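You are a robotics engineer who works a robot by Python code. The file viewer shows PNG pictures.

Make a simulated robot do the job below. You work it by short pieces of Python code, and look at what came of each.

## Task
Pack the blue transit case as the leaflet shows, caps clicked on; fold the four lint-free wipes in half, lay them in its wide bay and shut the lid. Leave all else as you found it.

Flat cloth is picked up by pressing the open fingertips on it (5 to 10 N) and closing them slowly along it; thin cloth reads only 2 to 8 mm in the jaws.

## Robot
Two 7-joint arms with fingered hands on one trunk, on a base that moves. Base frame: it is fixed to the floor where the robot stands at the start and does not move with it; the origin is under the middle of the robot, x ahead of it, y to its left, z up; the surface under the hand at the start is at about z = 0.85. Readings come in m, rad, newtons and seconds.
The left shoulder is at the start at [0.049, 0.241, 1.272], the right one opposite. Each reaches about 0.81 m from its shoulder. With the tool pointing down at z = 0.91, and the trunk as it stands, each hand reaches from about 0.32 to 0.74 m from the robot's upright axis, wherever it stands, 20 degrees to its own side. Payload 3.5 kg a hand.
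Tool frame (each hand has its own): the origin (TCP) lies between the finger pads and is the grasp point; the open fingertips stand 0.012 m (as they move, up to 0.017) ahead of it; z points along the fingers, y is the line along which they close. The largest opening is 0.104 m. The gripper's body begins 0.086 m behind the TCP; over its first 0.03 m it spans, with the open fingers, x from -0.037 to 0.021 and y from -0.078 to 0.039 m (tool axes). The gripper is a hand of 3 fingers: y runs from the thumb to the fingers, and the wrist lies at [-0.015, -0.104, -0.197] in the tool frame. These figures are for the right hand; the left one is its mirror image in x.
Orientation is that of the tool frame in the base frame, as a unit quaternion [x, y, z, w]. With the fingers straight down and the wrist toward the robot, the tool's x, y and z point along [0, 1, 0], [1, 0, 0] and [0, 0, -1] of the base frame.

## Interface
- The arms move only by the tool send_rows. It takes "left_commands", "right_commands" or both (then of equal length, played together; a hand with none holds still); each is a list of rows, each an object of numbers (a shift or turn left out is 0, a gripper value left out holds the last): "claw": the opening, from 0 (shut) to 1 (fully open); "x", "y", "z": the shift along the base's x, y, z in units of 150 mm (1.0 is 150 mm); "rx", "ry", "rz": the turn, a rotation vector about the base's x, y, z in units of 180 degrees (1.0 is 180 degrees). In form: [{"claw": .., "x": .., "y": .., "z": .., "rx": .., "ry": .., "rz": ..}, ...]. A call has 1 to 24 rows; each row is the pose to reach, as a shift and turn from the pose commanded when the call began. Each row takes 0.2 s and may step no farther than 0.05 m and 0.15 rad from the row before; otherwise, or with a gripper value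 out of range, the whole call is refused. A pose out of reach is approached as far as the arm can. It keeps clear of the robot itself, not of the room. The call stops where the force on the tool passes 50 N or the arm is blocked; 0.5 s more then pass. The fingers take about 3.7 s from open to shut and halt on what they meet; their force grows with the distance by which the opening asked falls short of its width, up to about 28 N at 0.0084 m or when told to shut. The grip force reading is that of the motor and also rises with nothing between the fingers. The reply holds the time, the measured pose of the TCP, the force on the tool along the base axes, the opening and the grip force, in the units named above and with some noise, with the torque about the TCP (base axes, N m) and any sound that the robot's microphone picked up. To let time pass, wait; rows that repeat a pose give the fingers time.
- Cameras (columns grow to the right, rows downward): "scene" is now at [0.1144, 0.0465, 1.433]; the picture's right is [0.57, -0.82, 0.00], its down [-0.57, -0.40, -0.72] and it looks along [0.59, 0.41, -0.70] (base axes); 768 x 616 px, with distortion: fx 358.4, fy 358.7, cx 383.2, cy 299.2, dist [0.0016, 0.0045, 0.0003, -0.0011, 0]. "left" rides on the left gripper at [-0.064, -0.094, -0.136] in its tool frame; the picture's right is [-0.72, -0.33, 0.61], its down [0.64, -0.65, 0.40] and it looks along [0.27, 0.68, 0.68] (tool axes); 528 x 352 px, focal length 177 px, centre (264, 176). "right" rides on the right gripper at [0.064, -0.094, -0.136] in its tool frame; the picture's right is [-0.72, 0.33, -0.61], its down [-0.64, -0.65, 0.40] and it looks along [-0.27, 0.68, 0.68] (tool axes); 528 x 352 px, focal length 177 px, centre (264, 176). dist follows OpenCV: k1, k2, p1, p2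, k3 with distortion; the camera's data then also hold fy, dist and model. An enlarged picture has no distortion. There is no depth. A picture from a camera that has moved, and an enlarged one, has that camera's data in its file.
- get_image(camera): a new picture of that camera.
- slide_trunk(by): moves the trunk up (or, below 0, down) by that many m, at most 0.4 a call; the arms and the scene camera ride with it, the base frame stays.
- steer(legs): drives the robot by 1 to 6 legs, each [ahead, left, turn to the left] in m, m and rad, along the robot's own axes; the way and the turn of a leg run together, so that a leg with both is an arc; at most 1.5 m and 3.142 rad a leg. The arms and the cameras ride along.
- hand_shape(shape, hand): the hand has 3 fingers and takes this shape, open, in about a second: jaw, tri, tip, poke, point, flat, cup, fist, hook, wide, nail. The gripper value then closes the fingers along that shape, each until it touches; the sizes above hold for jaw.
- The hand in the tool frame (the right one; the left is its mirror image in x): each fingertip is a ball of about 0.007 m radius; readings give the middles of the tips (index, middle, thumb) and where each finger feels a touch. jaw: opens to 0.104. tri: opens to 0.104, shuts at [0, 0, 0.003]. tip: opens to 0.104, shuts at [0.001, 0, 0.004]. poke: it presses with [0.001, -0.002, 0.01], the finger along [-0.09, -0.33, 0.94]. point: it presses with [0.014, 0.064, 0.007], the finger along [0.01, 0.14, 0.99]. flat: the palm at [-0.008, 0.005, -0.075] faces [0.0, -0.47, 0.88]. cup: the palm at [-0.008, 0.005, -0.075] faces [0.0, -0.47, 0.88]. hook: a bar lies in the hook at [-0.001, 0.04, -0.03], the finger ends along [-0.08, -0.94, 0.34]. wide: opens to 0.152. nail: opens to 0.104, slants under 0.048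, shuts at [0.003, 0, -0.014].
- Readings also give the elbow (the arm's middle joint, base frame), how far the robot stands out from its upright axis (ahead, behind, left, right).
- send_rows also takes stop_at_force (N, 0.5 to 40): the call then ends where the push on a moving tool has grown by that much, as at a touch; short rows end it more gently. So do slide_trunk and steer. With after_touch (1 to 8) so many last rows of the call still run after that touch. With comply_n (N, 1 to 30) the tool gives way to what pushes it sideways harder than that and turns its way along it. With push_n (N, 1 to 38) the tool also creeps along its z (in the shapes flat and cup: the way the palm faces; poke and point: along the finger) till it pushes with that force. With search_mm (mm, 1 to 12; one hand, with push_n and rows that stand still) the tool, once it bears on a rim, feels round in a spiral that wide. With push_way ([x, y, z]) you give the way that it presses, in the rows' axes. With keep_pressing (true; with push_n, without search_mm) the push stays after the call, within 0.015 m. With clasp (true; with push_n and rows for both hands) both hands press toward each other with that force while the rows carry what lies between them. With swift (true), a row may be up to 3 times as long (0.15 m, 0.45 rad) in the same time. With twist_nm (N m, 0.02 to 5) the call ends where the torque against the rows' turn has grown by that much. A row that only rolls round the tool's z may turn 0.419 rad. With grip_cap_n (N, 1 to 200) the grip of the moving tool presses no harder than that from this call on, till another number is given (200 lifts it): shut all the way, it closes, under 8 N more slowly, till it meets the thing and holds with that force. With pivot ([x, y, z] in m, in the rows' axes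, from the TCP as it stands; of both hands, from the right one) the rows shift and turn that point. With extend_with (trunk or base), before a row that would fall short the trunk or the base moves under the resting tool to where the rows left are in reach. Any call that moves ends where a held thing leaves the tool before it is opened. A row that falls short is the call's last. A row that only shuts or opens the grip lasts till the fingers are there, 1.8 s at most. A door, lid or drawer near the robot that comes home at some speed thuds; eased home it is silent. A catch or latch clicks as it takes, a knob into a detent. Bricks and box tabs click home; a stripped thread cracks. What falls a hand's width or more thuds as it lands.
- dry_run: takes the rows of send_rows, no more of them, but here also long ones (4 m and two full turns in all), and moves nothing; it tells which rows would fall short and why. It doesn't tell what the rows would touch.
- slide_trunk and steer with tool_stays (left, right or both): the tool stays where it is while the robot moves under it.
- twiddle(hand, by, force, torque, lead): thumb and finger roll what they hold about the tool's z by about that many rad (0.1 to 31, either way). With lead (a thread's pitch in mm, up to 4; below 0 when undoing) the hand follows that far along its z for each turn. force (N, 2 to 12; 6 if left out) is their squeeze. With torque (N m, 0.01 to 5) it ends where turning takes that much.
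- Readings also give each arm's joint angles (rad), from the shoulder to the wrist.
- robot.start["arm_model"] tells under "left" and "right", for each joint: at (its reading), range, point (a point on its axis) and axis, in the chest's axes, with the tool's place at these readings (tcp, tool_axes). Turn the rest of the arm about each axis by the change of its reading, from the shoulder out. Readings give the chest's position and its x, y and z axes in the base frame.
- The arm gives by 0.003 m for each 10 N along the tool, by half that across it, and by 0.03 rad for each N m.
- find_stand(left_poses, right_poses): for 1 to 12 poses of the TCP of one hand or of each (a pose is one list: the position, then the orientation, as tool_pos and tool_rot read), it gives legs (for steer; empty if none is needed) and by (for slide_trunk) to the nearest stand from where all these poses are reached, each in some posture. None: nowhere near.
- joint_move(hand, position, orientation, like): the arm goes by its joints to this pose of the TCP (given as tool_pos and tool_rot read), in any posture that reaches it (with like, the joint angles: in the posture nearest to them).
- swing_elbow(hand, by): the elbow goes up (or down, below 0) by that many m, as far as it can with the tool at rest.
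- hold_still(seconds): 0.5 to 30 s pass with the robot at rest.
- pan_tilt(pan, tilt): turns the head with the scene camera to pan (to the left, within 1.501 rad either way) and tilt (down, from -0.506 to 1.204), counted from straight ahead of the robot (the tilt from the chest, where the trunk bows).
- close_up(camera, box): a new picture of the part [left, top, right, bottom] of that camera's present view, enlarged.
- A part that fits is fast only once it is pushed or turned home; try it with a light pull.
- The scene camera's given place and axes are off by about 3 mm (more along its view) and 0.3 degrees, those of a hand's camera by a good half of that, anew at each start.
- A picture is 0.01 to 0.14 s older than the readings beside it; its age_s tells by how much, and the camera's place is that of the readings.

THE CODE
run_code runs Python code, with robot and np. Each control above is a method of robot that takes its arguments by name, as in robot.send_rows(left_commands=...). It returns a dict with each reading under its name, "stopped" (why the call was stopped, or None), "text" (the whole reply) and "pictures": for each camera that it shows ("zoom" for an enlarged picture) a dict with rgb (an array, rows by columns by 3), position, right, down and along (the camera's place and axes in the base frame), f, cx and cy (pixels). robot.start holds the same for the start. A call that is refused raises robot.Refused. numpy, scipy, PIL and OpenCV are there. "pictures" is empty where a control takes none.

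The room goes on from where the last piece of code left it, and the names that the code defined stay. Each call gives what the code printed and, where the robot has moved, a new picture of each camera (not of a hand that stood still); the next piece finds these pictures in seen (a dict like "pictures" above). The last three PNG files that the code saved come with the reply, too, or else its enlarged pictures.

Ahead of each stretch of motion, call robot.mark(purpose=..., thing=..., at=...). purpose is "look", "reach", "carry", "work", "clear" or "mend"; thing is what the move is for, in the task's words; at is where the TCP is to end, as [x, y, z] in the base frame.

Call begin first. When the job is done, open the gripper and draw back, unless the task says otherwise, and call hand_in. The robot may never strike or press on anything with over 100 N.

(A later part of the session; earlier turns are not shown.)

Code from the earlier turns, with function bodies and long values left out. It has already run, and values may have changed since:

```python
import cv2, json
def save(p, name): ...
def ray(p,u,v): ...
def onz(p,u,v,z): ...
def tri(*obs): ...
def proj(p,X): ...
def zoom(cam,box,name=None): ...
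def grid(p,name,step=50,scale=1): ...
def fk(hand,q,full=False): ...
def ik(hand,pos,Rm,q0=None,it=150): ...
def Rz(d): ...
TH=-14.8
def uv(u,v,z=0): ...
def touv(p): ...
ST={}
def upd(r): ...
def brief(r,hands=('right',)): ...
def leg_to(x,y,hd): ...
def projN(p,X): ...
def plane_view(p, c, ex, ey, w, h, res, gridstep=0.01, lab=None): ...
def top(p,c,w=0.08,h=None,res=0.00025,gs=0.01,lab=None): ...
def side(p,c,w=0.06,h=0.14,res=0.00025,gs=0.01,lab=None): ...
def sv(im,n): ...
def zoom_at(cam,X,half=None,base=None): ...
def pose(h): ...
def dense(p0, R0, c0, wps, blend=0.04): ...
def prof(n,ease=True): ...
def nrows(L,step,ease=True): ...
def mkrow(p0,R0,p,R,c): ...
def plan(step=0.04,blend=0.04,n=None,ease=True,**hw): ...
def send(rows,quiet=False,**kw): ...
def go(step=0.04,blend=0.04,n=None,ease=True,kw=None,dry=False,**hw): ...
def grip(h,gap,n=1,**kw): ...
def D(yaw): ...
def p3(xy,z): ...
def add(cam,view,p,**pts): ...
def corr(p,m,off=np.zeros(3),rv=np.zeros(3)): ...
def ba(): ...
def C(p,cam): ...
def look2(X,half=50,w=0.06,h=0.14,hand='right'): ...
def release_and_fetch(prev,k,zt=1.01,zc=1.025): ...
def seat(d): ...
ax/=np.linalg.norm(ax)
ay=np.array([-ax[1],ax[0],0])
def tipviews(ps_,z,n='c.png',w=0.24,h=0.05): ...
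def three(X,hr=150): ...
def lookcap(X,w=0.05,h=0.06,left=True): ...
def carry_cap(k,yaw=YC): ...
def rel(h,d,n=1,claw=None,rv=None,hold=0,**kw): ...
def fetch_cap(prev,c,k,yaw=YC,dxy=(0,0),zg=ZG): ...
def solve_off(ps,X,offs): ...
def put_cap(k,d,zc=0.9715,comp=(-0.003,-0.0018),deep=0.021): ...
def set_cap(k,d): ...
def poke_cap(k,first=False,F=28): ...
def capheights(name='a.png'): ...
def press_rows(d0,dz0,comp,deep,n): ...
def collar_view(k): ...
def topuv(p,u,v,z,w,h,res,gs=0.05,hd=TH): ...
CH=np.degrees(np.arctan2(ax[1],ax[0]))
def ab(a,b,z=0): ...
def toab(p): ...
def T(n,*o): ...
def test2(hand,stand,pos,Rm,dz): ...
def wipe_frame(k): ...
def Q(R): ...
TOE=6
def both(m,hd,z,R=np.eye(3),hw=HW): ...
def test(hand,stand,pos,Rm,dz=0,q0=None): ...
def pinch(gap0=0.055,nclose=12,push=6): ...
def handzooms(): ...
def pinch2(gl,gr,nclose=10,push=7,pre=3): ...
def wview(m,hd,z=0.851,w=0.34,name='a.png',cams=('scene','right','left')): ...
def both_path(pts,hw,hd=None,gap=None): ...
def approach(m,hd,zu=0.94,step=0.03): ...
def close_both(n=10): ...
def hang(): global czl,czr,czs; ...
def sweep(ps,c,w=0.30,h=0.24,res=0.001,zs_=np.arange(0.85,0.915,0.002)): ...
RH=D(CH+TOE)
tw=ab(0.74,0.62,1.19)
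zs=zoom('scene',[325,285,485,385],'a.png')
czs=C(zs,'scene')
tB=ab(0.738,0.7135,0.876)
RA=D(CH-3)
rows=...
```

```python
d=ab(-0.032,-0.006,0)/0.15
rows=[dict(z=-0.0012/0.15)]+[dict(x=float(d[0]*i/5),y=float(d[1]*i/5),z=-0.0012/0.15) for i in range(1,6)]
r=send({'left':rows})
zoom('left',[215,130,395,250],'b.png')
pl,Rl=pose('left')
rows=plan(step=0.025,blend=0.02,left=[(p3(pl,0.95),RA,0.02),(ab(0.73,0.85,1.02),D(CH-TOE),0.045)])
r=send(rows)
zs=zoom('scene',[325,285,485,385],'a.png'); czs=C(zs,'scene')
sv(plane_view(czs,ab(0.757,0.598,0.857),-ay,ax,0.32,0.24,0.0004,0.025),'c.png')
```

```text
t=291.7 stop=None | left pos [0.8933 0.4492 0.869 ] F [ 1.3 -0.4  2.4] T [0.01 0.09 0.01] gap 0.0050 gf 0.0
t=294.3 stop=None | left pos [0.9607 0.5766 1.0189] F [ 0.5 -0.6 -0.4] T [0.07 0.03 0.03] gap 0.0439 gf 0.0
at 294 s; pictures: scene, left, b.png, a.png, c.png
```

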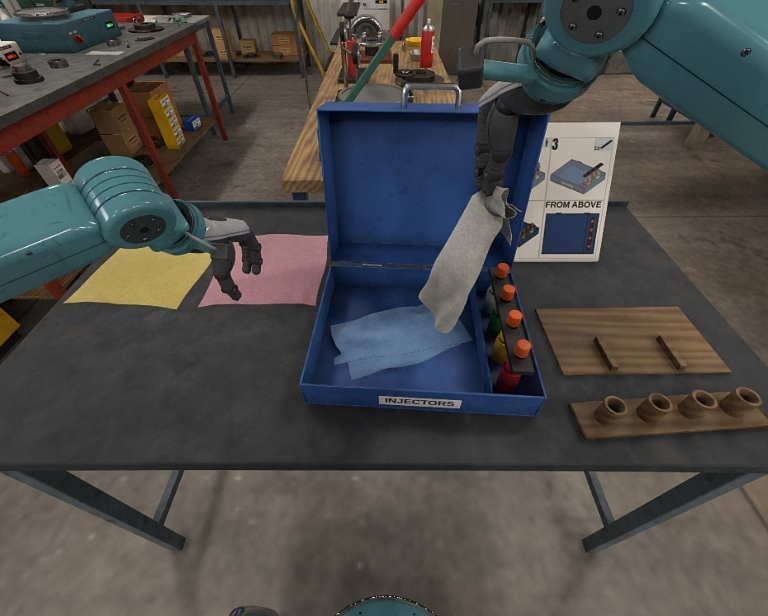

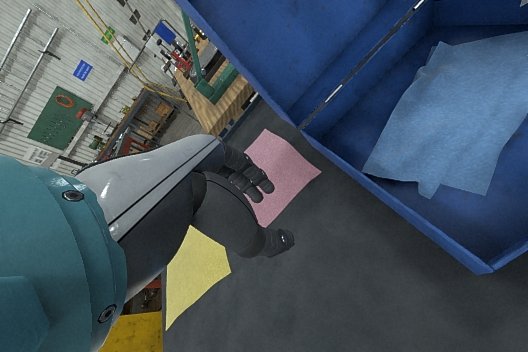

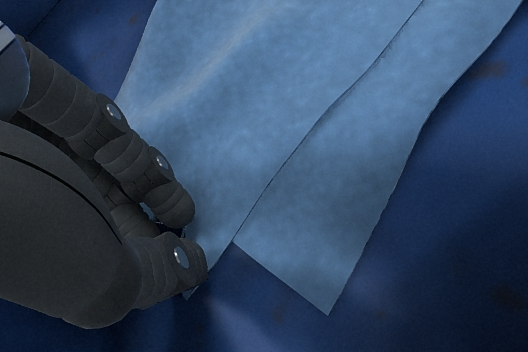

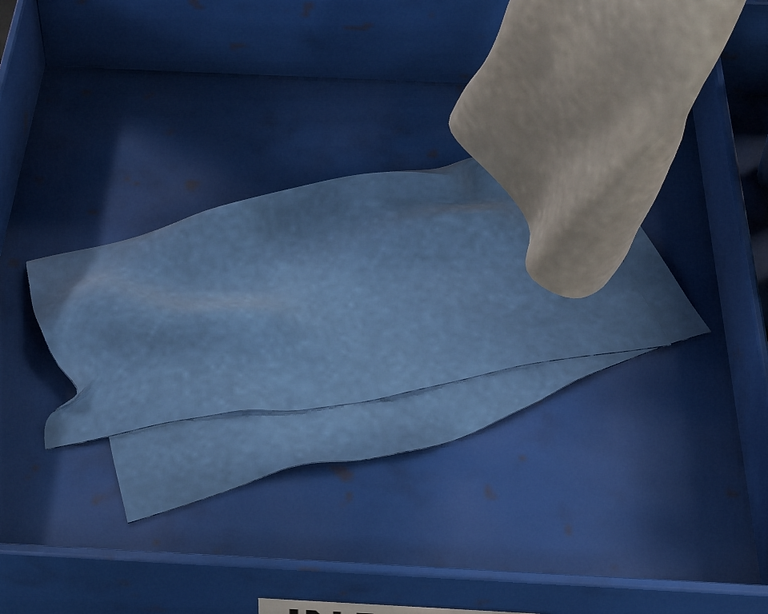

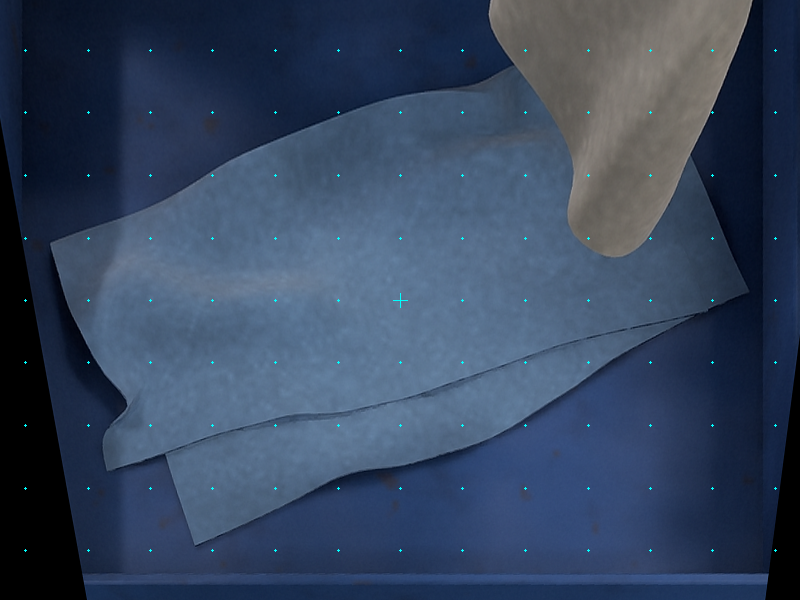

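```python
robot.mark(purpose='mend',thing='white wipe',at=uv(0.78,0.80,0.874).tolist())
s=uv(0.23,0.74)
r=upd(robot.steer(legs=[leg_to(s[0],s[1],np.radians(TH))])); brief(r,('left','right'))
RW=D(TH+45)
w=dict(right=[(uv(0.675,0.90,1.13),RW,0.0),(uv(0.68,0.895,1.06),),(uv(0.745,0.83,0.93),),(uv(0.785,0.79,0.876),)],left=[(uv(0.70,1.16,1.03),D(TH-TOE),0.045)])
x=go(step=0.025,dry=True,**w)
if 'every row' in x['text']:
    r=go(step=0.025,blend=0.03,**w)
    r=grip('right',0.05)
    r=go(step=0.015,right=[(uv(0.785,0.79,0.93),RW,0.05)])
    wview(uv(0.72,0.87),TH,z=0.856,name='b.png'); save(zoom_at('scene',uv(0.72,0.87,0.86),half=120),'a.png')
```

```text
t=296.2 stop=None | left pos [1.0046 0.73   1.0189] F [ 0.  -0.8 -0.1] T [ 0.1  -0.01  0.06] gap 0.0443 gf 0.0 | right pos [0.9043 0.3954 1.1897] F [-0.4  0.2  0.3] T [-0.04 -0.01 -0.02] gap 0.0000 gf 27.8
Traceback (most recent call last):
  File "code99", line 7, in <module>
    x=go(step=0.025,dry=True,**w)
  File "code11", line 50, in go
    r=robot.dry_run(**{h+'_commands':v for h,v in rows.items()}); print(len(list(rows.values())[0]),'rows:',r['text']); return r
Refused: the rows must be a list of 1 to 24 entries
at 297 s; pictures: scene, right, left
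```

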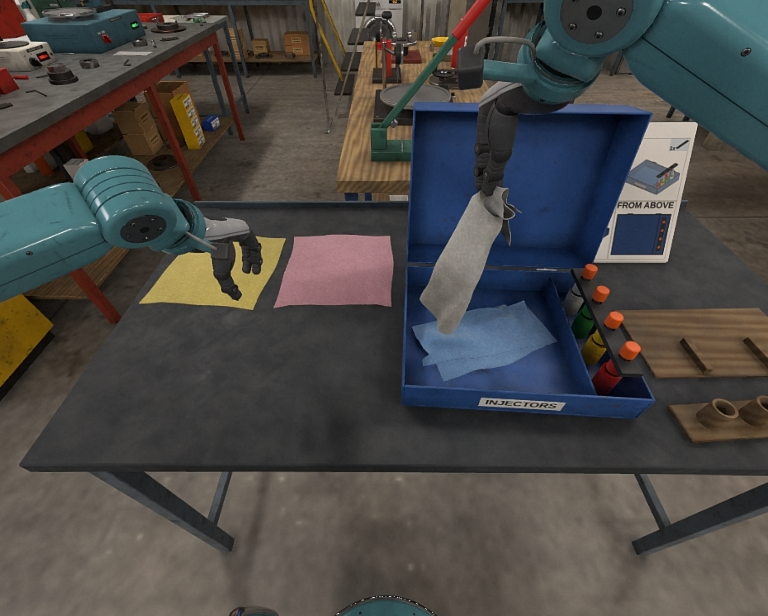

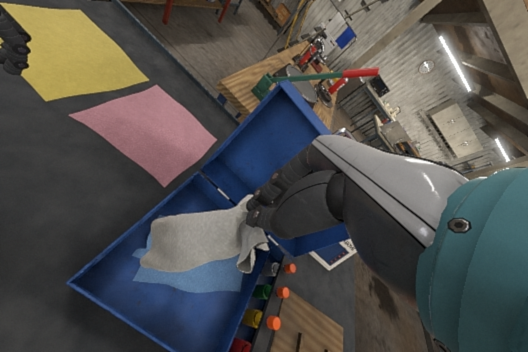

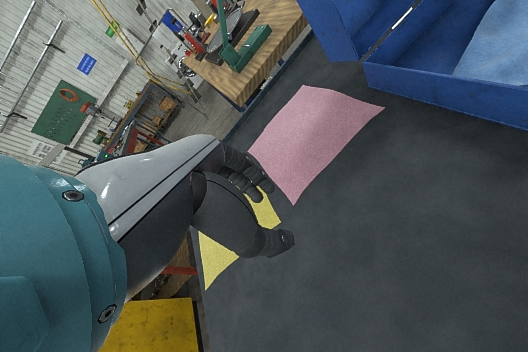

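```python
w=dict(right=[(uv(0.70,0.91,1.15),RW,0.0),(uv(0.70,0.905,1.06),),(uv(0.755,0.84,0.93),),(uv(0.79,0.80,0.876),)],left=[(uv(0.72,1.14,1.03),D(TH-TOE),0.045)])
x=go(step=0.033,dry=True,**w)
if 'every row' in x['text']:
    r=go(step=0.033,blend=0.03,**w)
    r=grip('right',0.05)
    r=go(step=0.015,right=[(uv(0.79,0.80,0.93),RW,0.05)])
    wview(uv(0.72,0.87),TH,z=0.856,name='b.png'); save(zoom_at('scene',uv(0.72,0.87,0.86),half=120),'a.png')
```

```text
21 rows: every row is in reach
left fingertips at the last pose, as now bent (base frame): [[1.012, 0.903, 1.026], [1.018, 0.919, 1.026], [0.96, 0.93, 1.027]]
right fingertips at the last pose, as now bent (base frame): [[0.968, 0.58, 0.871], [0.972, 0.561, 0.873], [0.962, 0.57, 0.873]]
t=303.8 stop=None | right pos [0.9677 0.5724 0.8758] F [-0.5  0.7  0.8] T [-0.09 -0.07 -0.08] gap 0.0000 gf 28.1 | left pos [0.9875 0.9192 1.03  ] F [ 0.  -0.6  0. ] T [0.1  0.   0.06] gap 0.0443 gf 0.1
t=305.0 stop=None | right pos [0.9676 0.5725 0.8759] F [-0.7  0.6  0.1] T [-0.08 -0.08 -0.07] gap 0.0497 gf 0.1
t=306.5 stop=None | right pos [0.969  0.5714 0.9309] F [-0.5  0.7  0.2] T [-0.11 -0.05 -0.07] gap 0.0497 gf 0.0
at 307 s; pictures: scene, right, left, b.png, a.png
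```

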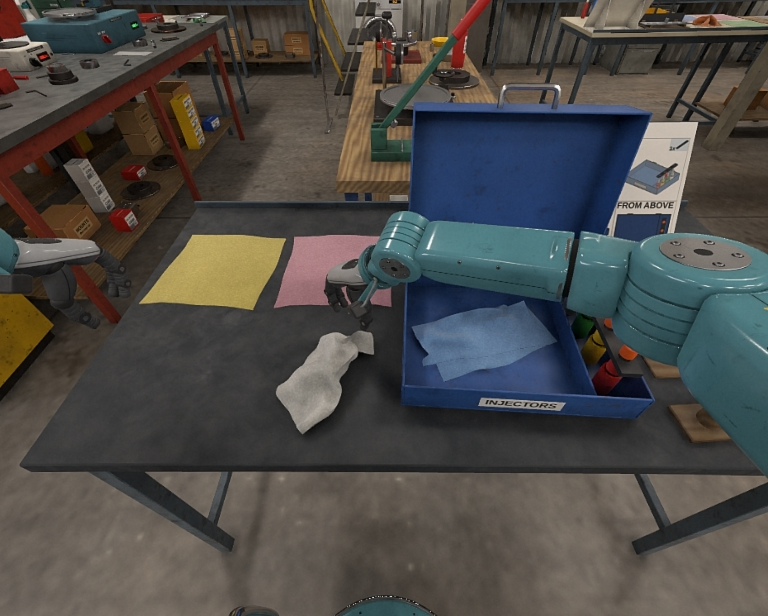

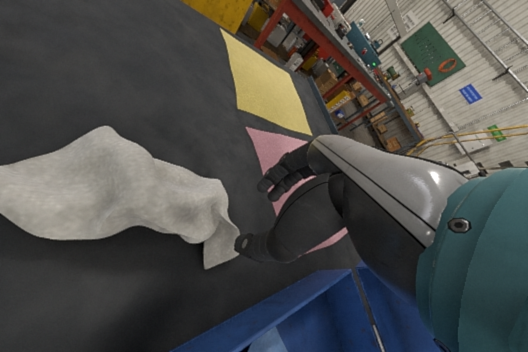

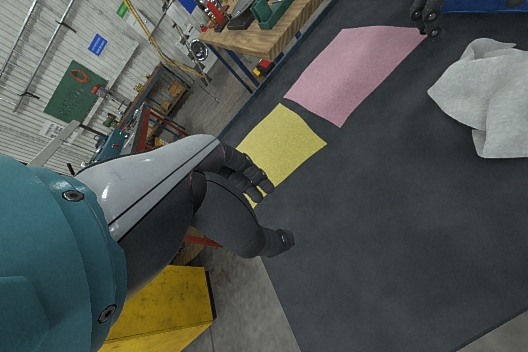

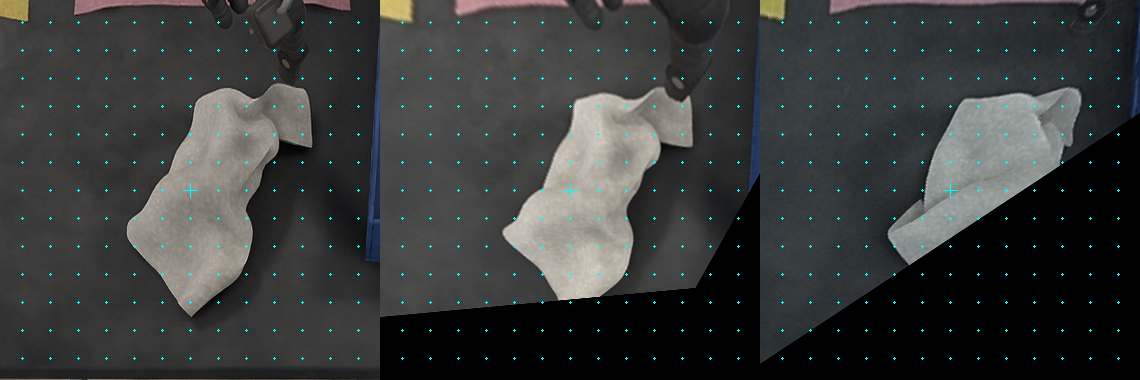

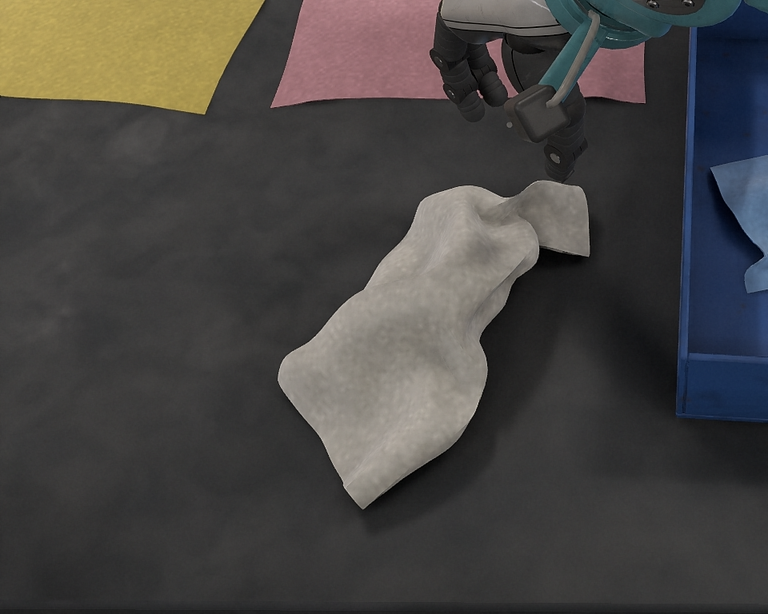

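```python
zl=zoom('left',[408,25,528,170],'a.png'); zr=zoom('right',[0,110,260,280],'b.png'); zs=zoom('scene',[260,320,390,440],'c.png')
czs,czr,czl=C(zs,'scene'),C(zr,'right'),C(zl,'left')
```

```text
at 307 s; pictures: a.png, b.png, c.png
```

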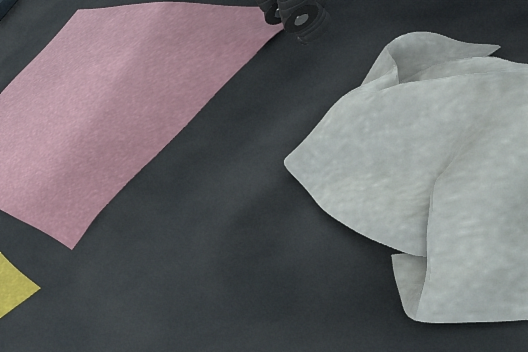

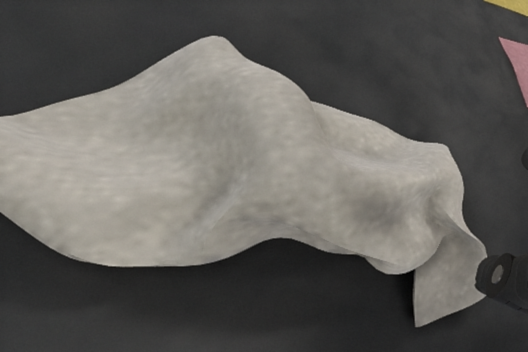

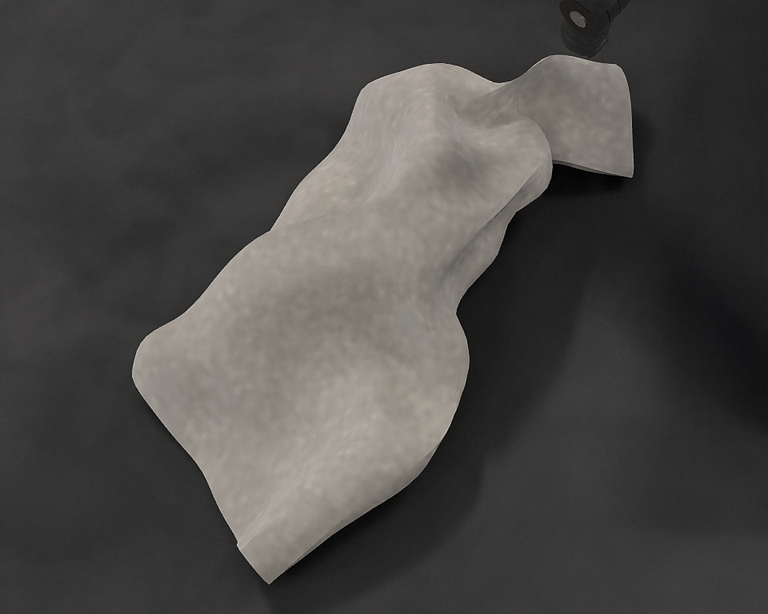

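```python
c1=T('flap corner',(czs,633,177),(czr,416,327),(czl,501,46))
T('flap bend',(czs,624,70),(czr,482,298))
T('flap top',(czs,552,56),(czr,484,250),(czl,412,32))
T('edge in',(czs,555,161),(czr,414,277))
print('tucked',touv(onz(czl,391,255,0.853)))
T('left bump',(czs,133,375),(czr,215,36),(czl,412,319))
def sweep_uv(ps,u,v,w,h,res=0.001,zs_=np.arange(0.85,0.92,0.002)):
    costs=[]
    for z in zs_:
        ns=[];ms=[]
        for p in ps:
            im=cv2.cvtColor(topuv(p,u,v,z,w,h,res,None),cv2.COLOR_RGB2GRAY).astype(np.float32)
            d=cv2.GaussianBlur(im,(0,0),0.8)-cv2.GaussianBlur(im,(0,0),4); ns.append(d/np.sqrt(cv2.GaussianBlur(d*d,(0,0),6)+0.05))
        costs.append(sum(cv2.GaussianBlur(ns[i]*ns[j],(0,0),4) for i in range(len(ns)) for j in range(i)))
    costs=np.array(costs); return zs_[costs.argmax(0)],costs.max(0)
Z,Qc=sweep_uv([czs,czr],0.72,0.85,0.24,0.26)
vs=np.arange(0.94,0.745,-0.01)
for u in np.arange(0.83,0.60,-0.01):
    print('%.3f'%u,' '.join(('%3d'%round((Z[i,j]-0.85)*1000) if Qc[i,j]>0.35 else '  .') for v in vs for i,j in [(int(130-(u-0.72)*1000),int(120-(v-0.85)*1000))]))
print('     ',' '.join('%3d'%round(v*1000) for v in vs))
```

```text
flap corner [0.9289 0.5414 0.8542] ab [0.7109 0.8066 0.8542] uv [0.7598 0.7607 0.8542] [0.0005, 0.0006, 0.0002]
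flap bend [0.9572 0.5379 0.8802] ab [0.7388 0.8121 0.8802] uv [0.788  0.7645 0.8802] [0.0002, 0.0002]
flap top [0.9629 0.5619 0.8894] ab [0.7367 0.8367 0.8894] uv [0.7874 0.7892 0.8894] [0.0009, 0.0024, 0.0021]
edge in [0.9352 0.567  0.8645] ab [0.7088 0.8329 0.8645] uv [0.7593 0.7871 0.8645] [0.0018, 0.0018]
tucked [0.7123 0.8958 0.853 ]
left bump [0.8948 0.7226 0.8562] ab [0.6214 0.9678 0.8562] uv [0.6805 0.9272 0.8562] [0.0027, 0.0022, 0.001]
0.830   .   0   .   .   0   .   .   .   .   .   .   .   .   .   .   .   .  22   .   .
0.820   .   2   2   0   4   4   4   .   .   .   .   .   .   .   .   .   .  36   .   .
0.810   2   0   0   2   0   0   .   .   4   .   .   .   .   2   .  14   .  44  48   .
0.800   2   2   8   0   6   8   .   2   8  16  20  20  16  10  20  24   .  52  56   .
0.790   8   0   0  20   2  68   .   4  16  24  28  28  24  18   .  32   .  16  68   .
0.780   2   0   2   0  10  32   0   4  16  32  36  38  32  12  12   8  50  46  10   .
0.770  56   0   0   0   .  32   0  10  18   .  20  30  26  20  20  18  60  54  14   .
0.760   0   0   2   8   .   0   4  18  26   4  24  40   6  26  28   8   8   4  10   .
0.750   0   0   .  28   .   0  12  26  38  16  28  44  22  30   .  18  14   .   .   .
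0.740   0   0   .   .   .   4  16  36  50  26  36  52  36  38  14  22   .   .   .   .
0.730   0  14   .   .  58  14  22   .  56  36  48  68  48   4  18   .   .   .  52   .
0.720   0  44   .   0  58  62  30   .   .   8  58  50  48  10  24   .   .   .   .   .
0.710  28   .   0   6  20  34  42   .   .  48  52  48   8  12   .   .   0   0   .   .
0.700  32   .   6  14  28  40  50  70  14  48  50  48   8  20   .   .   0   .   .   .
0.690   .   4  16  22  32  50  64  38  42  46  50   .  10  12   .   .   0   .   .   .
0.680   .  10  14  26   .  56  70  22  22  22  18  20   0  16  64   .   2   .   .   .
0.670   .   6   6   .   .   .  22  18  18  18  20   .   8  22   .   0  54   .   .   .
0.660  16   .   4   2   2   .   0  12  14  24  22   .  14  24   .   0  48   .   .   .
0.650   .   .   .  46   0   .   .   8  10  10  22   .  18  24   .   0   .   .   .   .
0.640   .   .   .  50   0   0   .  68  54  58  46  12  14   .  16   .   .   .   .   .
0.630   .   .   .   .  56   2   2   .  24   8  12  12   .   0   .   .   .   .   .   .
0.620   .   .   .   .   .   .   2   .   .   4  10   .   .   .   .   .   .   .   .   .
0.610   .   .   .   .   .   .   .   .   .   .   .   .   .   .   .   .   .   .   .   .
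      940 930 920 910 900 890 880 870 860 850 840 830 820 810 800 790 780 770 760 750
at 307 s; pictures: none, as the robot has not moved
```

```python
RH=D(TH+8); tF=uv(0.782,0.772,0.871)
robot.mark(purpose='mend',thing='white wipe',at=tF.tolist())
r=go(step=0.025,right=[(p3(tF,0.93),RH,0.06),(tF,RH,0.06)])
r=grip('right',0.0,n=2); print(ST['right_fingertips'])
r=go(step=0.025,right=[(uv(0.775,0.79,0.96),RH,0.0),(uv(0.73,0.83,1.21),RH,0.0)])
zoom('scene',[230,110,470,440],'a.png'); zoom('left',[280,0,528,200],'b.png')
```

```text
t=309.5 stop=None | right pos [0.9528 0.5472 0.8699] F [-0.4 -0.1  0.9] T [0.01 0.01 0.01] gap 0.0590 gf 0.1
t=312.7 stop=None | right pos [0.9529 0.5472 0.8712] F [-0.7 -0.4  3.1] T [-0.01  0.05  0.02] gap 0.0000 gf 28.0
[[0.0073, 0.0027, 0.0041], [-0.0117, -0.0031, 0.0015], [-0.0012, -0.0062, 0.0029]]
t=316.4 stop=None | right pos [0.918  0.6153 1.2091] F [-0.8  0.1  0.3] T [-0.04 -0.05  0.01] gap 0.0000 gf 28.1
at 317 s; pictures: scene, right, a.png, b.png
```

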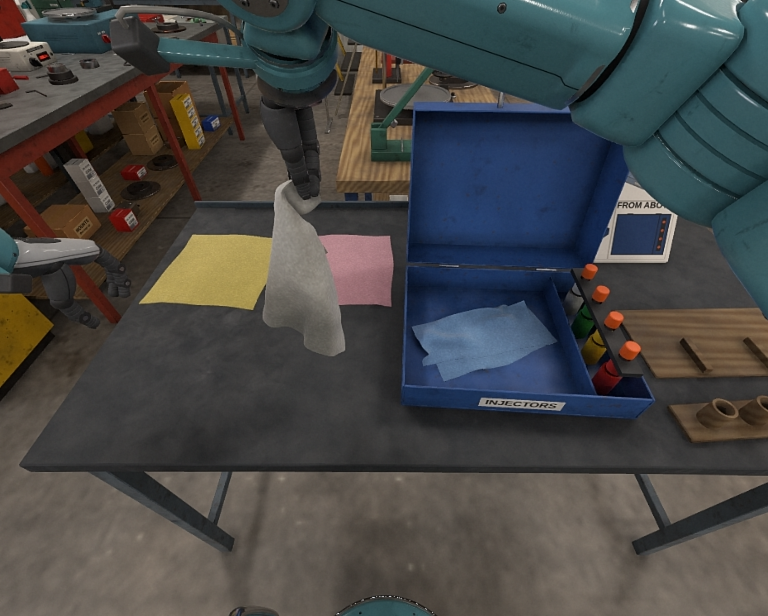

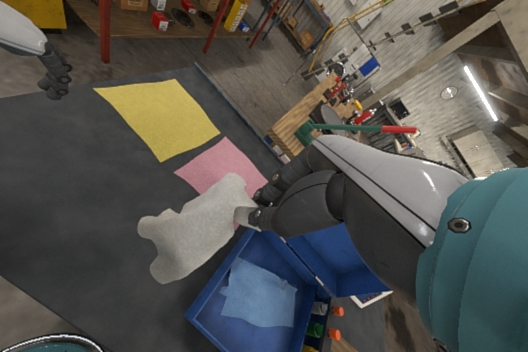

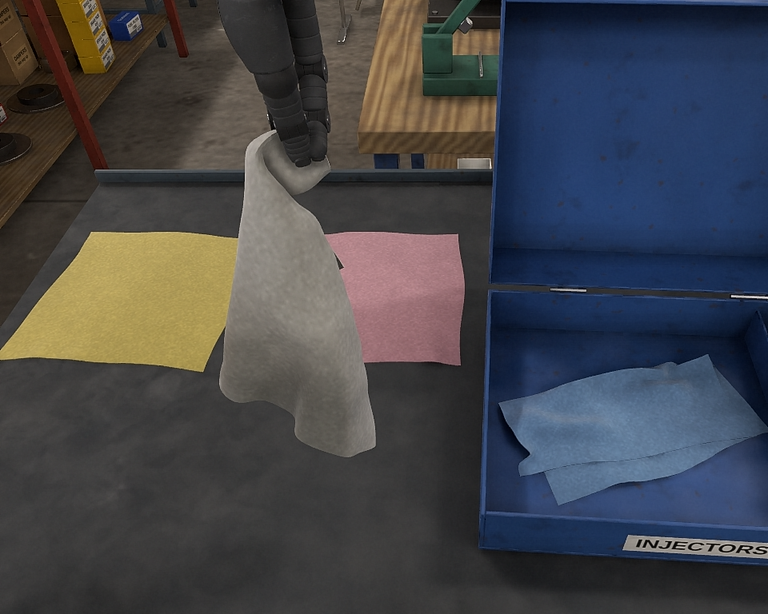

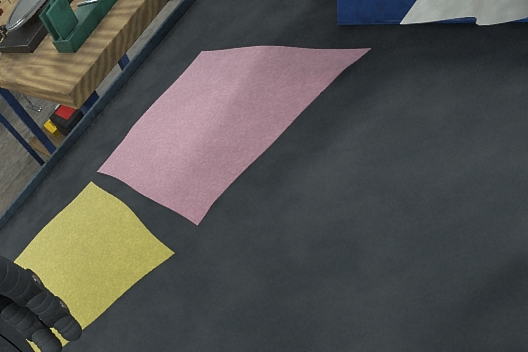

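```python
w=dict(right=[(uv(0.805,0.86,1.13),RH,0.0),(uv(0.785,0.865,1.07),),(uv(0.68,0.875,0.95),),(uv(0.605,0.88,0.885),)])
x=go(step=0.028,dry=True,**w)
if 'every row' in x['text']:
    r=go(step=0.028,blend=0.03,**w)
    wview(uv(0.72,0.87),TH,z=0.856,name='b.png'); save(zoom_at('scene',uv(0.72,0.87,0.86),half=120),'a.png')
```

```text
17 rows: every row is in reach
right fingertips at the last pose, as now bent (base frame): [[0.813, 0.703, 0.881], [0.803, 0.686, 0.884], [0.804, 0.696, 0.882]]
t=321.4 stop=None | right pos [0.8098 0.6969 0.8849] F [-0.5 -0.5  0.4] T [ 0.05 -0.04  0.05] gap 0.0000 gf 27.5
at 321 s; pictures: scene, right, b.png, a.png
```

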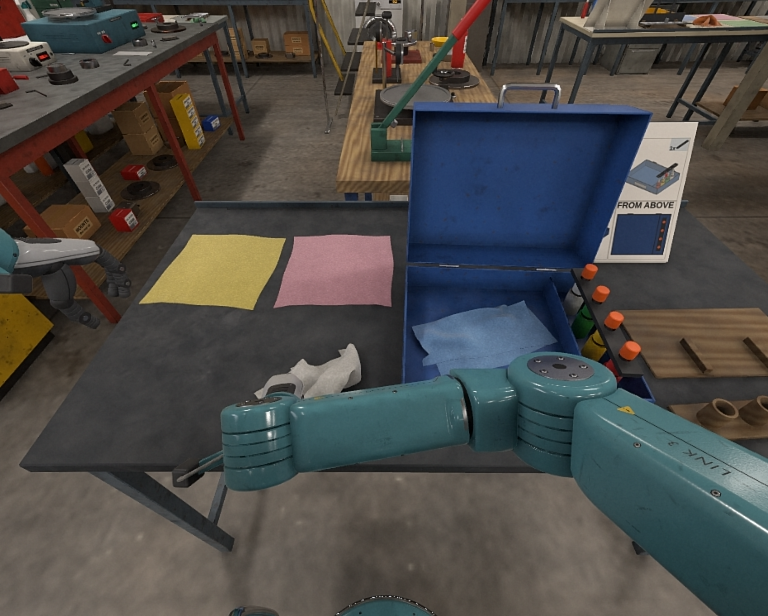

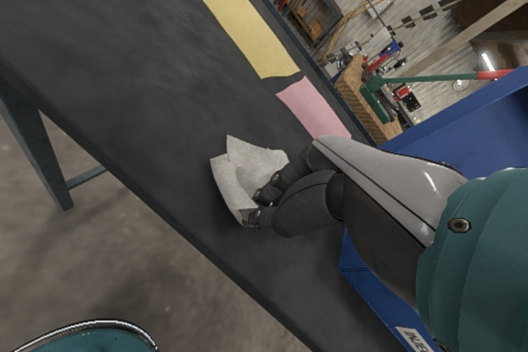

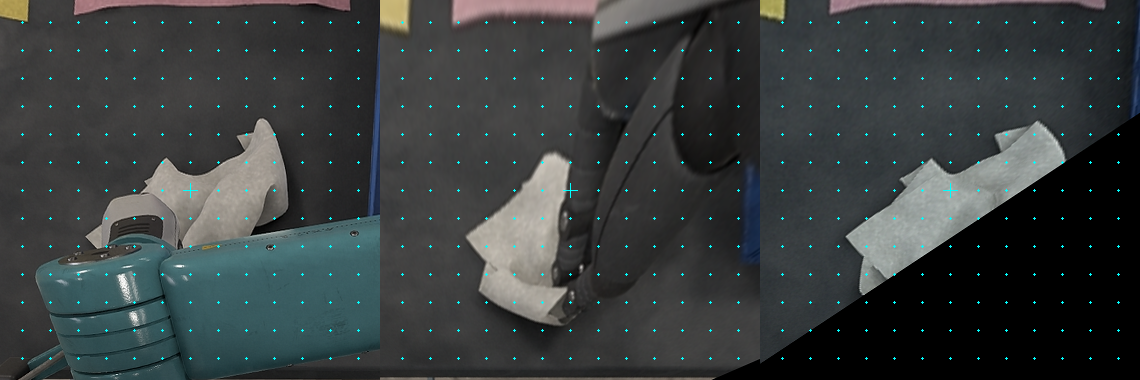

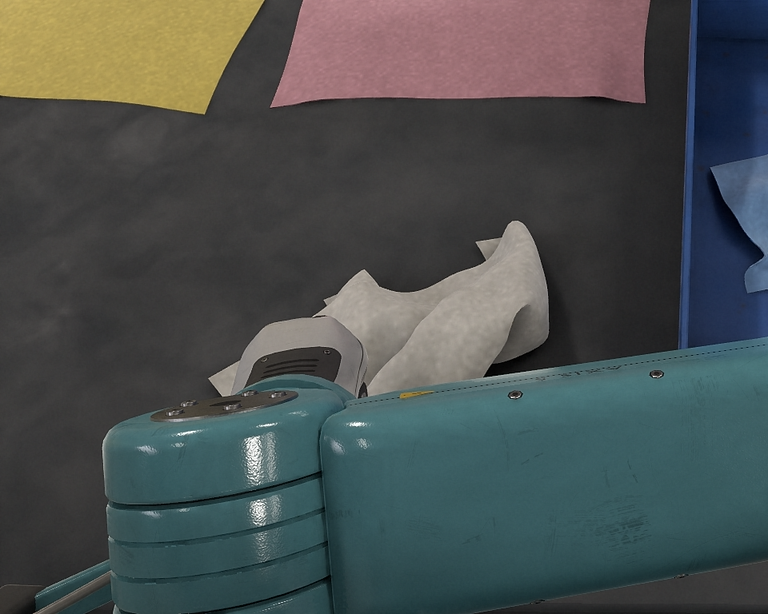

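```python
import inspect
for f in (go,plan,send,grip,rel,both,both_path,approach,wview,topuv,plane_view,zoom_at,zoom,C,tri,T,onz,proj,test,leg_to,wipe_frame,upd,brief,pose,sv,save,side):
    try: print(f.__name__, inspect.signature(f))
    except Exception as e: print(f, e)
print(pose('left'),pose('right'))
```

```text
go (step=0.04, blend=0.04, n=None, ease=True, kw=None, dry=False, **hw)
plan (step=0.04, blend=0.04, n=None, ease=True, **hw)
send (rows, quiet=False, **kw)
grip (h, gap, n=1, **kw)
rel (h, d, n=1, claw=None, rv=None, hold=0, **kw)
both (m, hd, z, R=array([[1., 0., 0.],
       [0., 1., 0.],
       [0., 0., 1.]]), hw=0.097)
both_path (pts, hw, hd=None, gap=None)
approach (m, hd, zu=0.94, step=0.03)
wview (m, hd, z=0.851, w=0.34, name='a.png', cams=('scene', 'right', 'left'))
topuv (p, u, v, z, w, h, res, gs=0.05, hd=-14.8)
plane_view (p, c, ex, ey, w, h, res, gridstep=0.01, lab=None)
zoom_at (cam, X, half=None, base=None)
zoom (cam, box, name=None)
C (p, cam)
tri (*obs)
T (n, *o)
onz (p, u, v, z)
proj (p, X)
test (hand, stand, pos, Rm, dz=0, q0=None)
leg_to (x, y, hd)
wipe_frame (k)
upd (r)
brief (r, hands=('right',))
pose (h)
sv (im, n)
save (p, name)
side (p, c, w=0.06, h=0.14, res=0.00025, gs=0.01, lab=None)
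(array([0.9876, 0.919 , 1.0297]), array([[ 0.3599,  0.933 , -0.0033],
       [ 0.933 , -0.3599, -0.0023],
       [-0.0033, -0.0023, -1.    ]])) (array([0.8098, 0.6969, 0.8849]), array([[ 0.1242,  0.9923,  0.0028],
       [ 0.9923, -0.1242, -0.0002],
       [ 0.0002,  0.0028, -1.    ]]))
at 321 s; pictures: none, as the robot has not moved
```

```python
ps={c:robot.get_image(camera=c)['pictures'][c] for c in ('scene','left','right')}
from PIL import Image
for c in ps: Image.fromarray(ps[c]['rgb']).save(f'{c}.png')
```

```text
at 321 s; pictures: scene.png, left.png, right.png
```

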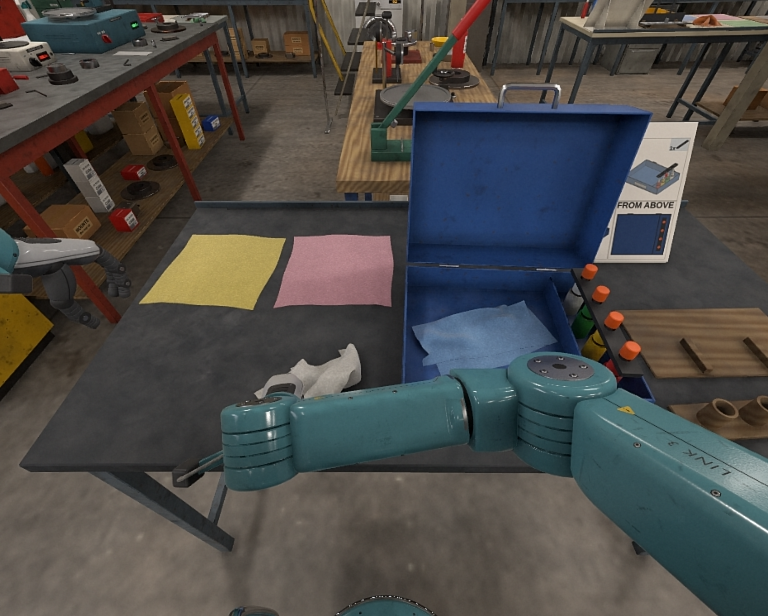

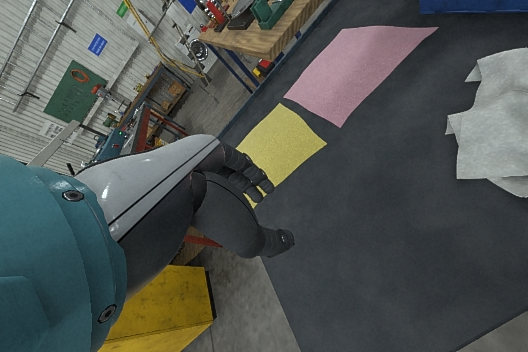

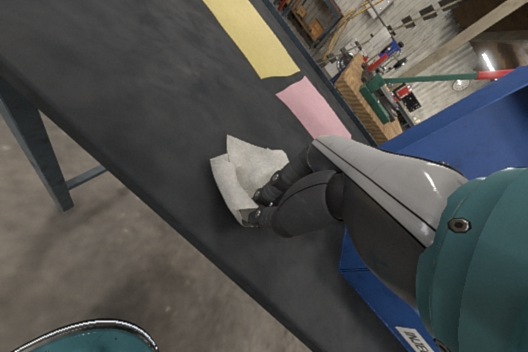

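```python
X=uv(0.69,0.88,0.87)
zs=zoom_at('scene',X,half=90); zl=zoom('left',[380,30,528,230]); zr=zoom('right',[180,115,330,240])
save(zs,'a.png'); save(zl,'b.png'); save(zr,'c.png')
print(zs['rgb'].shape,zl['rgb'].shape,zr['rgb'].shape)
```

```text
(614, 768, 3) (352, 528, 3) (352, 528, 3)
at 321 s; pictures: a.png, b.png, c.png
```

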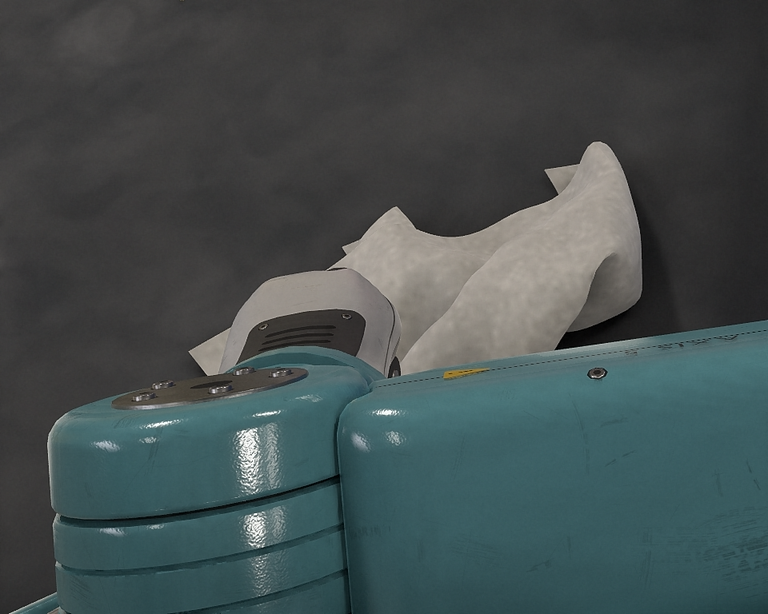

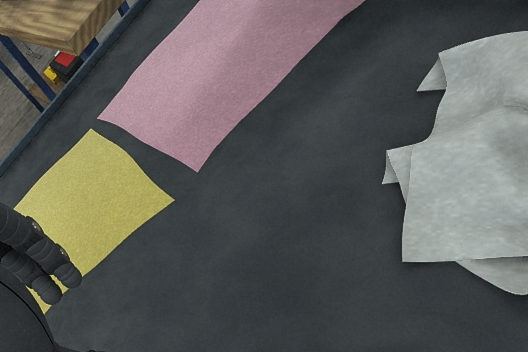

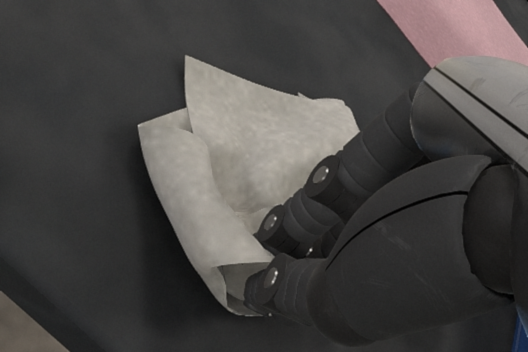

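```python
S_,L_,R_=C(zs,'scene'),C(zl,'left'),C(zr,'right')
A=T('A',(S_,189,351),(L_,402,262),(R_,186,55))
Cc=T('C',(S_,342,247),(L_,383,184),(R_,299,93))
Dd=T('D',(S_,545,169),(L_,417,92))
T('bump',(S_,395,206),(L_,386,150))
T('bump2',(S_,597,141),(L_,440,52))
for z in (0.853,0.87,0.885): print(z,touv(onz(R_,138,125,z)),touv(onz(R_,188,106,z)),touv(onz(R_,215,266,z)),touv(onz(R_,230,310,z)))
print(ST['right_fingertips'])
ims=[topuv(p,0.69,0.88,0.865,0.32,0.32,0.32/500,gs=0.025) for p in (S_,C(ps['left'],'left'),C(ps['right'],'right'))]
sv(np.hstack(ims),'a.png')
```

```text
A [0.9026 0.7581 0.8553] ab [0.6177 1.0039 0.8553] uv [0.679  0.9635 0.8553] [0.0002, 0.0007, 0.0009]
C [0.9396 0.6951 0.8513] ab [0.6727 0.9558 0.8513] uv [0.7309 0.9121 0.8513] [0.0002, 0.0007, 0.0008]
D [0.9562 0.6045 0.853 ] ab [0.717  0.8751 0.853 ] uv [0.7701 0.8287 0.853 ] [0.0006, 0.0006]
bump [0.949  0.6702 0.8601] ab [0.6893 0.9352 0.8601] uv [0.7463 0.8904 0.8601] [0.0003, 0.0003]
bump2 [0.9539 0.5801 0.8692] ab [0.7225 0.8512 0.8692] uv [0.7741 0.8045 0.8692] [0.0, 0.0]
0.853 [0.6329 0.9513 0.853 ] [0.6604 0.9445 0.853 ] [0.6113 0.8901 0.853 ] [0.602  0.8747 0.853 ]
0.87 [0.6196 0.9493 0.87  ] [0.6444 0.9432 0.87  ] [0.6002 0.8943 0.87  ] [0.5918 0.8805 0.87  ]
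0.885 [0.6079 0.9475 0.885 ] [0.6302 0.942  0.885 ] [0.5904 0.8981 0.885 ] [0.5829 0.8857 0.885 ]
[[0.0073, 0.0027, 0.0041], [-0.0114, -0.0064, 0.0013], [-0.0011, -0.0056, 0.0037]]
at 321 s; pictures: a.png
```

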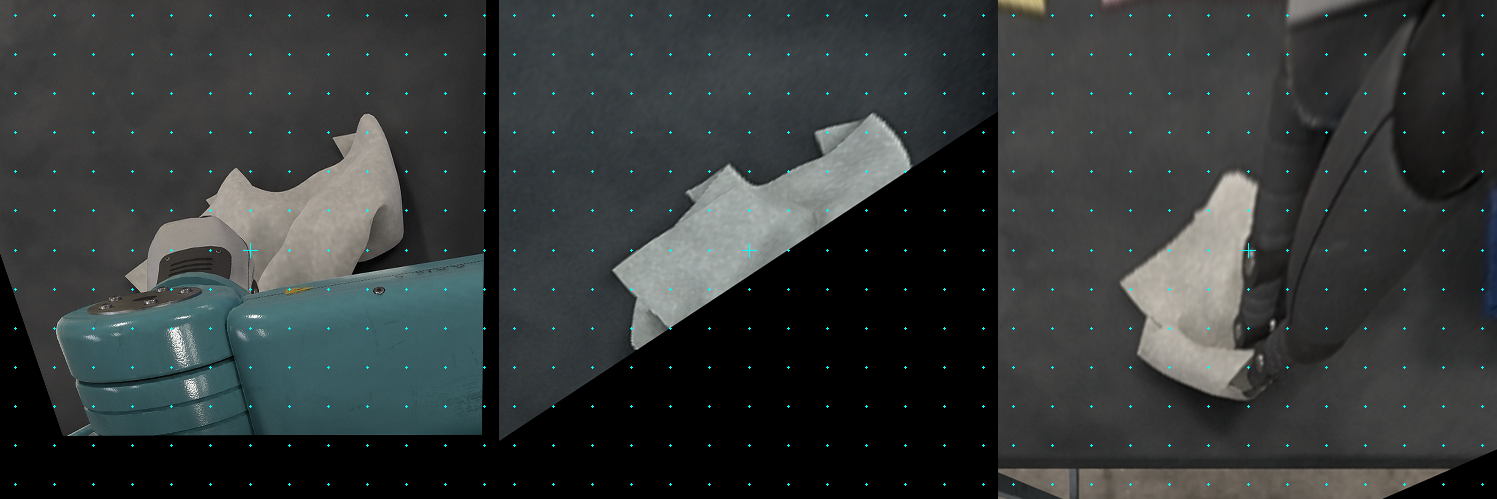

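```python
robot.mark(purpose='mend',thing='white lint-free wipe',at=list(map(float,uv(0.61,0.87,0.94))))
grip('right',0.04)
r=go(right=[(uv(0.607,0.875,0.945),D(TH+8),0.04)],step=0.025)
print(ST['right_fingertips'])
zr=zoom('right',[150,90,340,260]); save(zr,'c.png')
```

```text
t=322.6 stop=None | right pos [0.8097 0.6969 0.8852] F [-0.6 -0.1  0.7] T [ 0.01 -0.03  0.01] gap 0.0400 gf 0.1
t=323.6 stop=None | right pos [0.8104 0.6906 0.9449] F [-0.2  0.6 -0.2] T [-0.09 -0.05 -0.05] gap 0.0400 gf 0.0
[[0.0058, 0.0265, 0.0039], [-0.0113, 0.027, 0.0042], [-0.0004, -0.0279, 0.0033]]
at 324 s; pictures: scene, right, c.png
```

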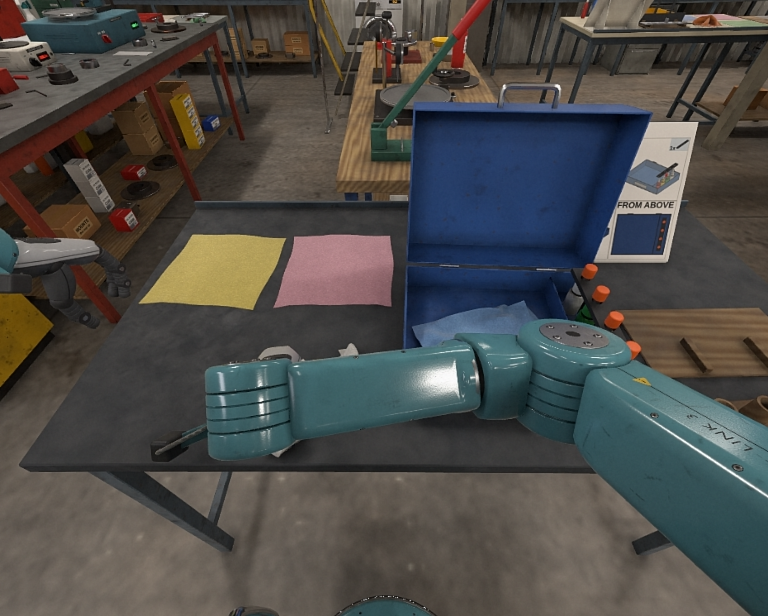

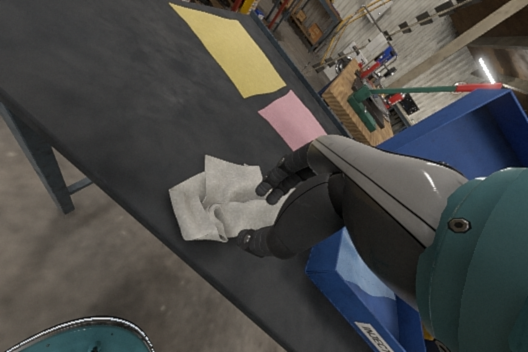

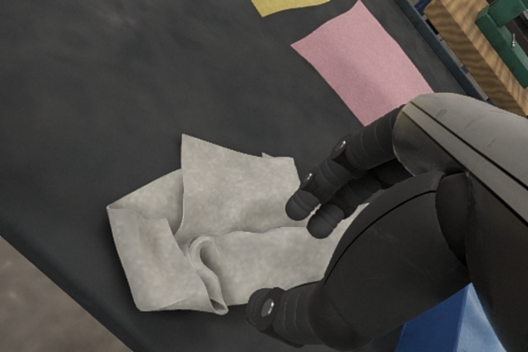

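```python
zr=zoom('right',[160,150,295,250]); 
sv(np.array(Image.fromarray(zr['rgb']).resize((1056,704),Image.LANCZOS)),'c.png')
zl=zoom('left',[420,30,528,220]); save(zl,'b.png')
print(zr['rgb'].shape,zl['rgb'].shape)
```

```text
(352, 528, 3) (352, 528, 3)
at 324 s; pictures: c.png, b.png
```

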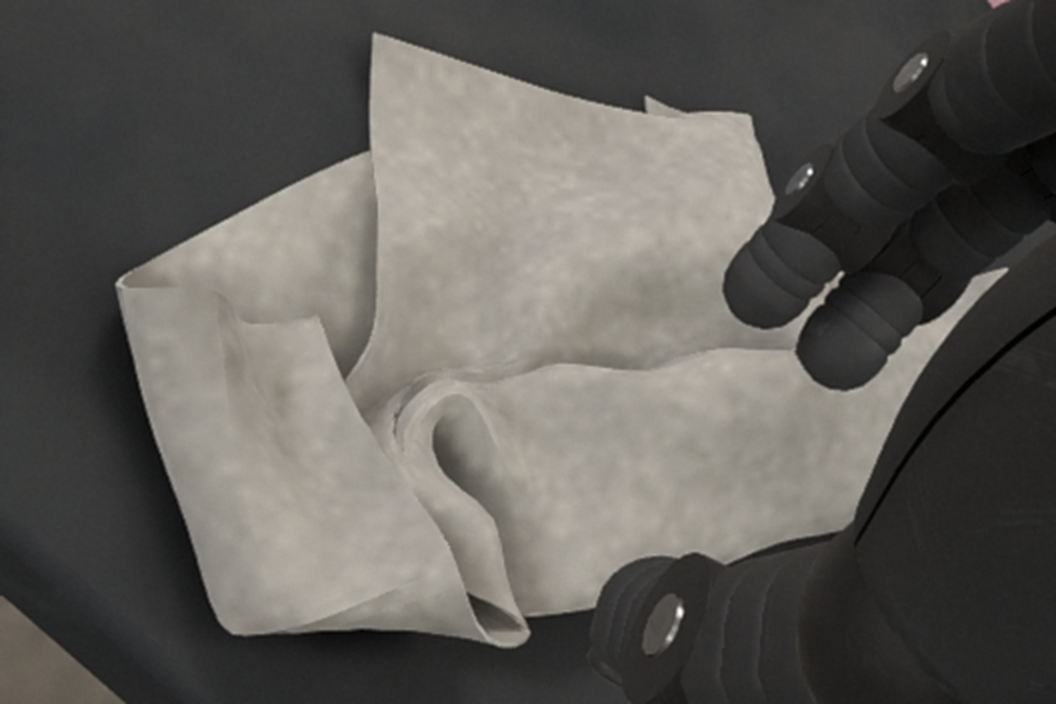

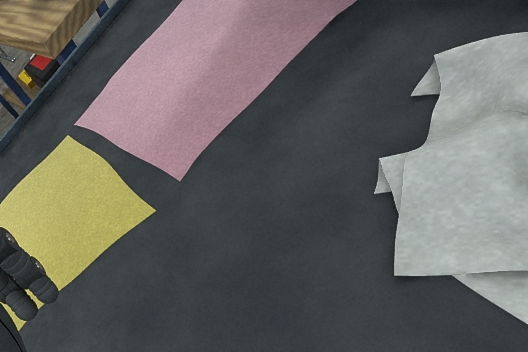

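```python
R_,L_=C(zr,'right'),C(zl,'left')
A=T('A',(R_,373/2,33/2),(L_,394,276))
T('e2x',(R_,371/2,151/2),(L_,452,275))
T('C',(R_,645/2,96/2),(L_,374,194))
T('bump',(R_,750/2,115/2),(L_,379,157))
for nm,(x,y) in dict(Bfold=(120,285),B=(318,318),e1=(560,95),e2=(375,330)).items():
    print(nm,[touv(onz(R_,x/2,y/2,z)) for z in (0.852,0.86,0.875)])
ims=[topuv(p,0.68,0.92,0.854,0.16,0.16,0.16/600,gs=0.01) for p in (R_,L_)]
sv(np.hstack(ims),'a.png')
```

```text
A [0.9035 0.7578 0.8534] ab [0.6186 1.0039 0.8534] uv [0.6799 0.9634 0.8534] [0.0007, 0.0007]
e2x [0.8803 0.7442 0.8493] ab [0.6008 0.9837 0.8493] uv [0.661  0.9444 0.8493] [0.0006, 0.0006]
C [0.9408 0.6945 0.8493] ab [0.6739 0.9556 0.8493] uv [0.7322 0.9118 0.8493] [0.0006, 0.0006]
bump [0.9494 0.6685 0.8589] ab [0.6903 0.9337 0.8589] uv [0.7472 0.8889 0.8589] [0.0001, 0.0001]
Bfold [array([0.6029, 0.953 , 0.852 ]), array([0.5995, 0.952 , 0.86  ]), array([0.593 , 0.9501, 0.875 ])]
B [array([0.6245, 0.9256, 0.852 ]), array([0.6202, 0.9256, 0.86  ]), array([0.6123, 0.9255, 0.875 ])]
e1 [array([0.7092, 0.9261, 0.852 ]), array([0.702, 0.926, 0.86 ]), array([0.6885, 0.9259, 0.875 ])]
e2 [array([0.631 , 0.9164, 0.852 ]), array([0.6266, 0.9167, 0.86  ]), array([0.6182, 0.9173, 0.875 ])]
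at 324 s; pictures: a.png
```

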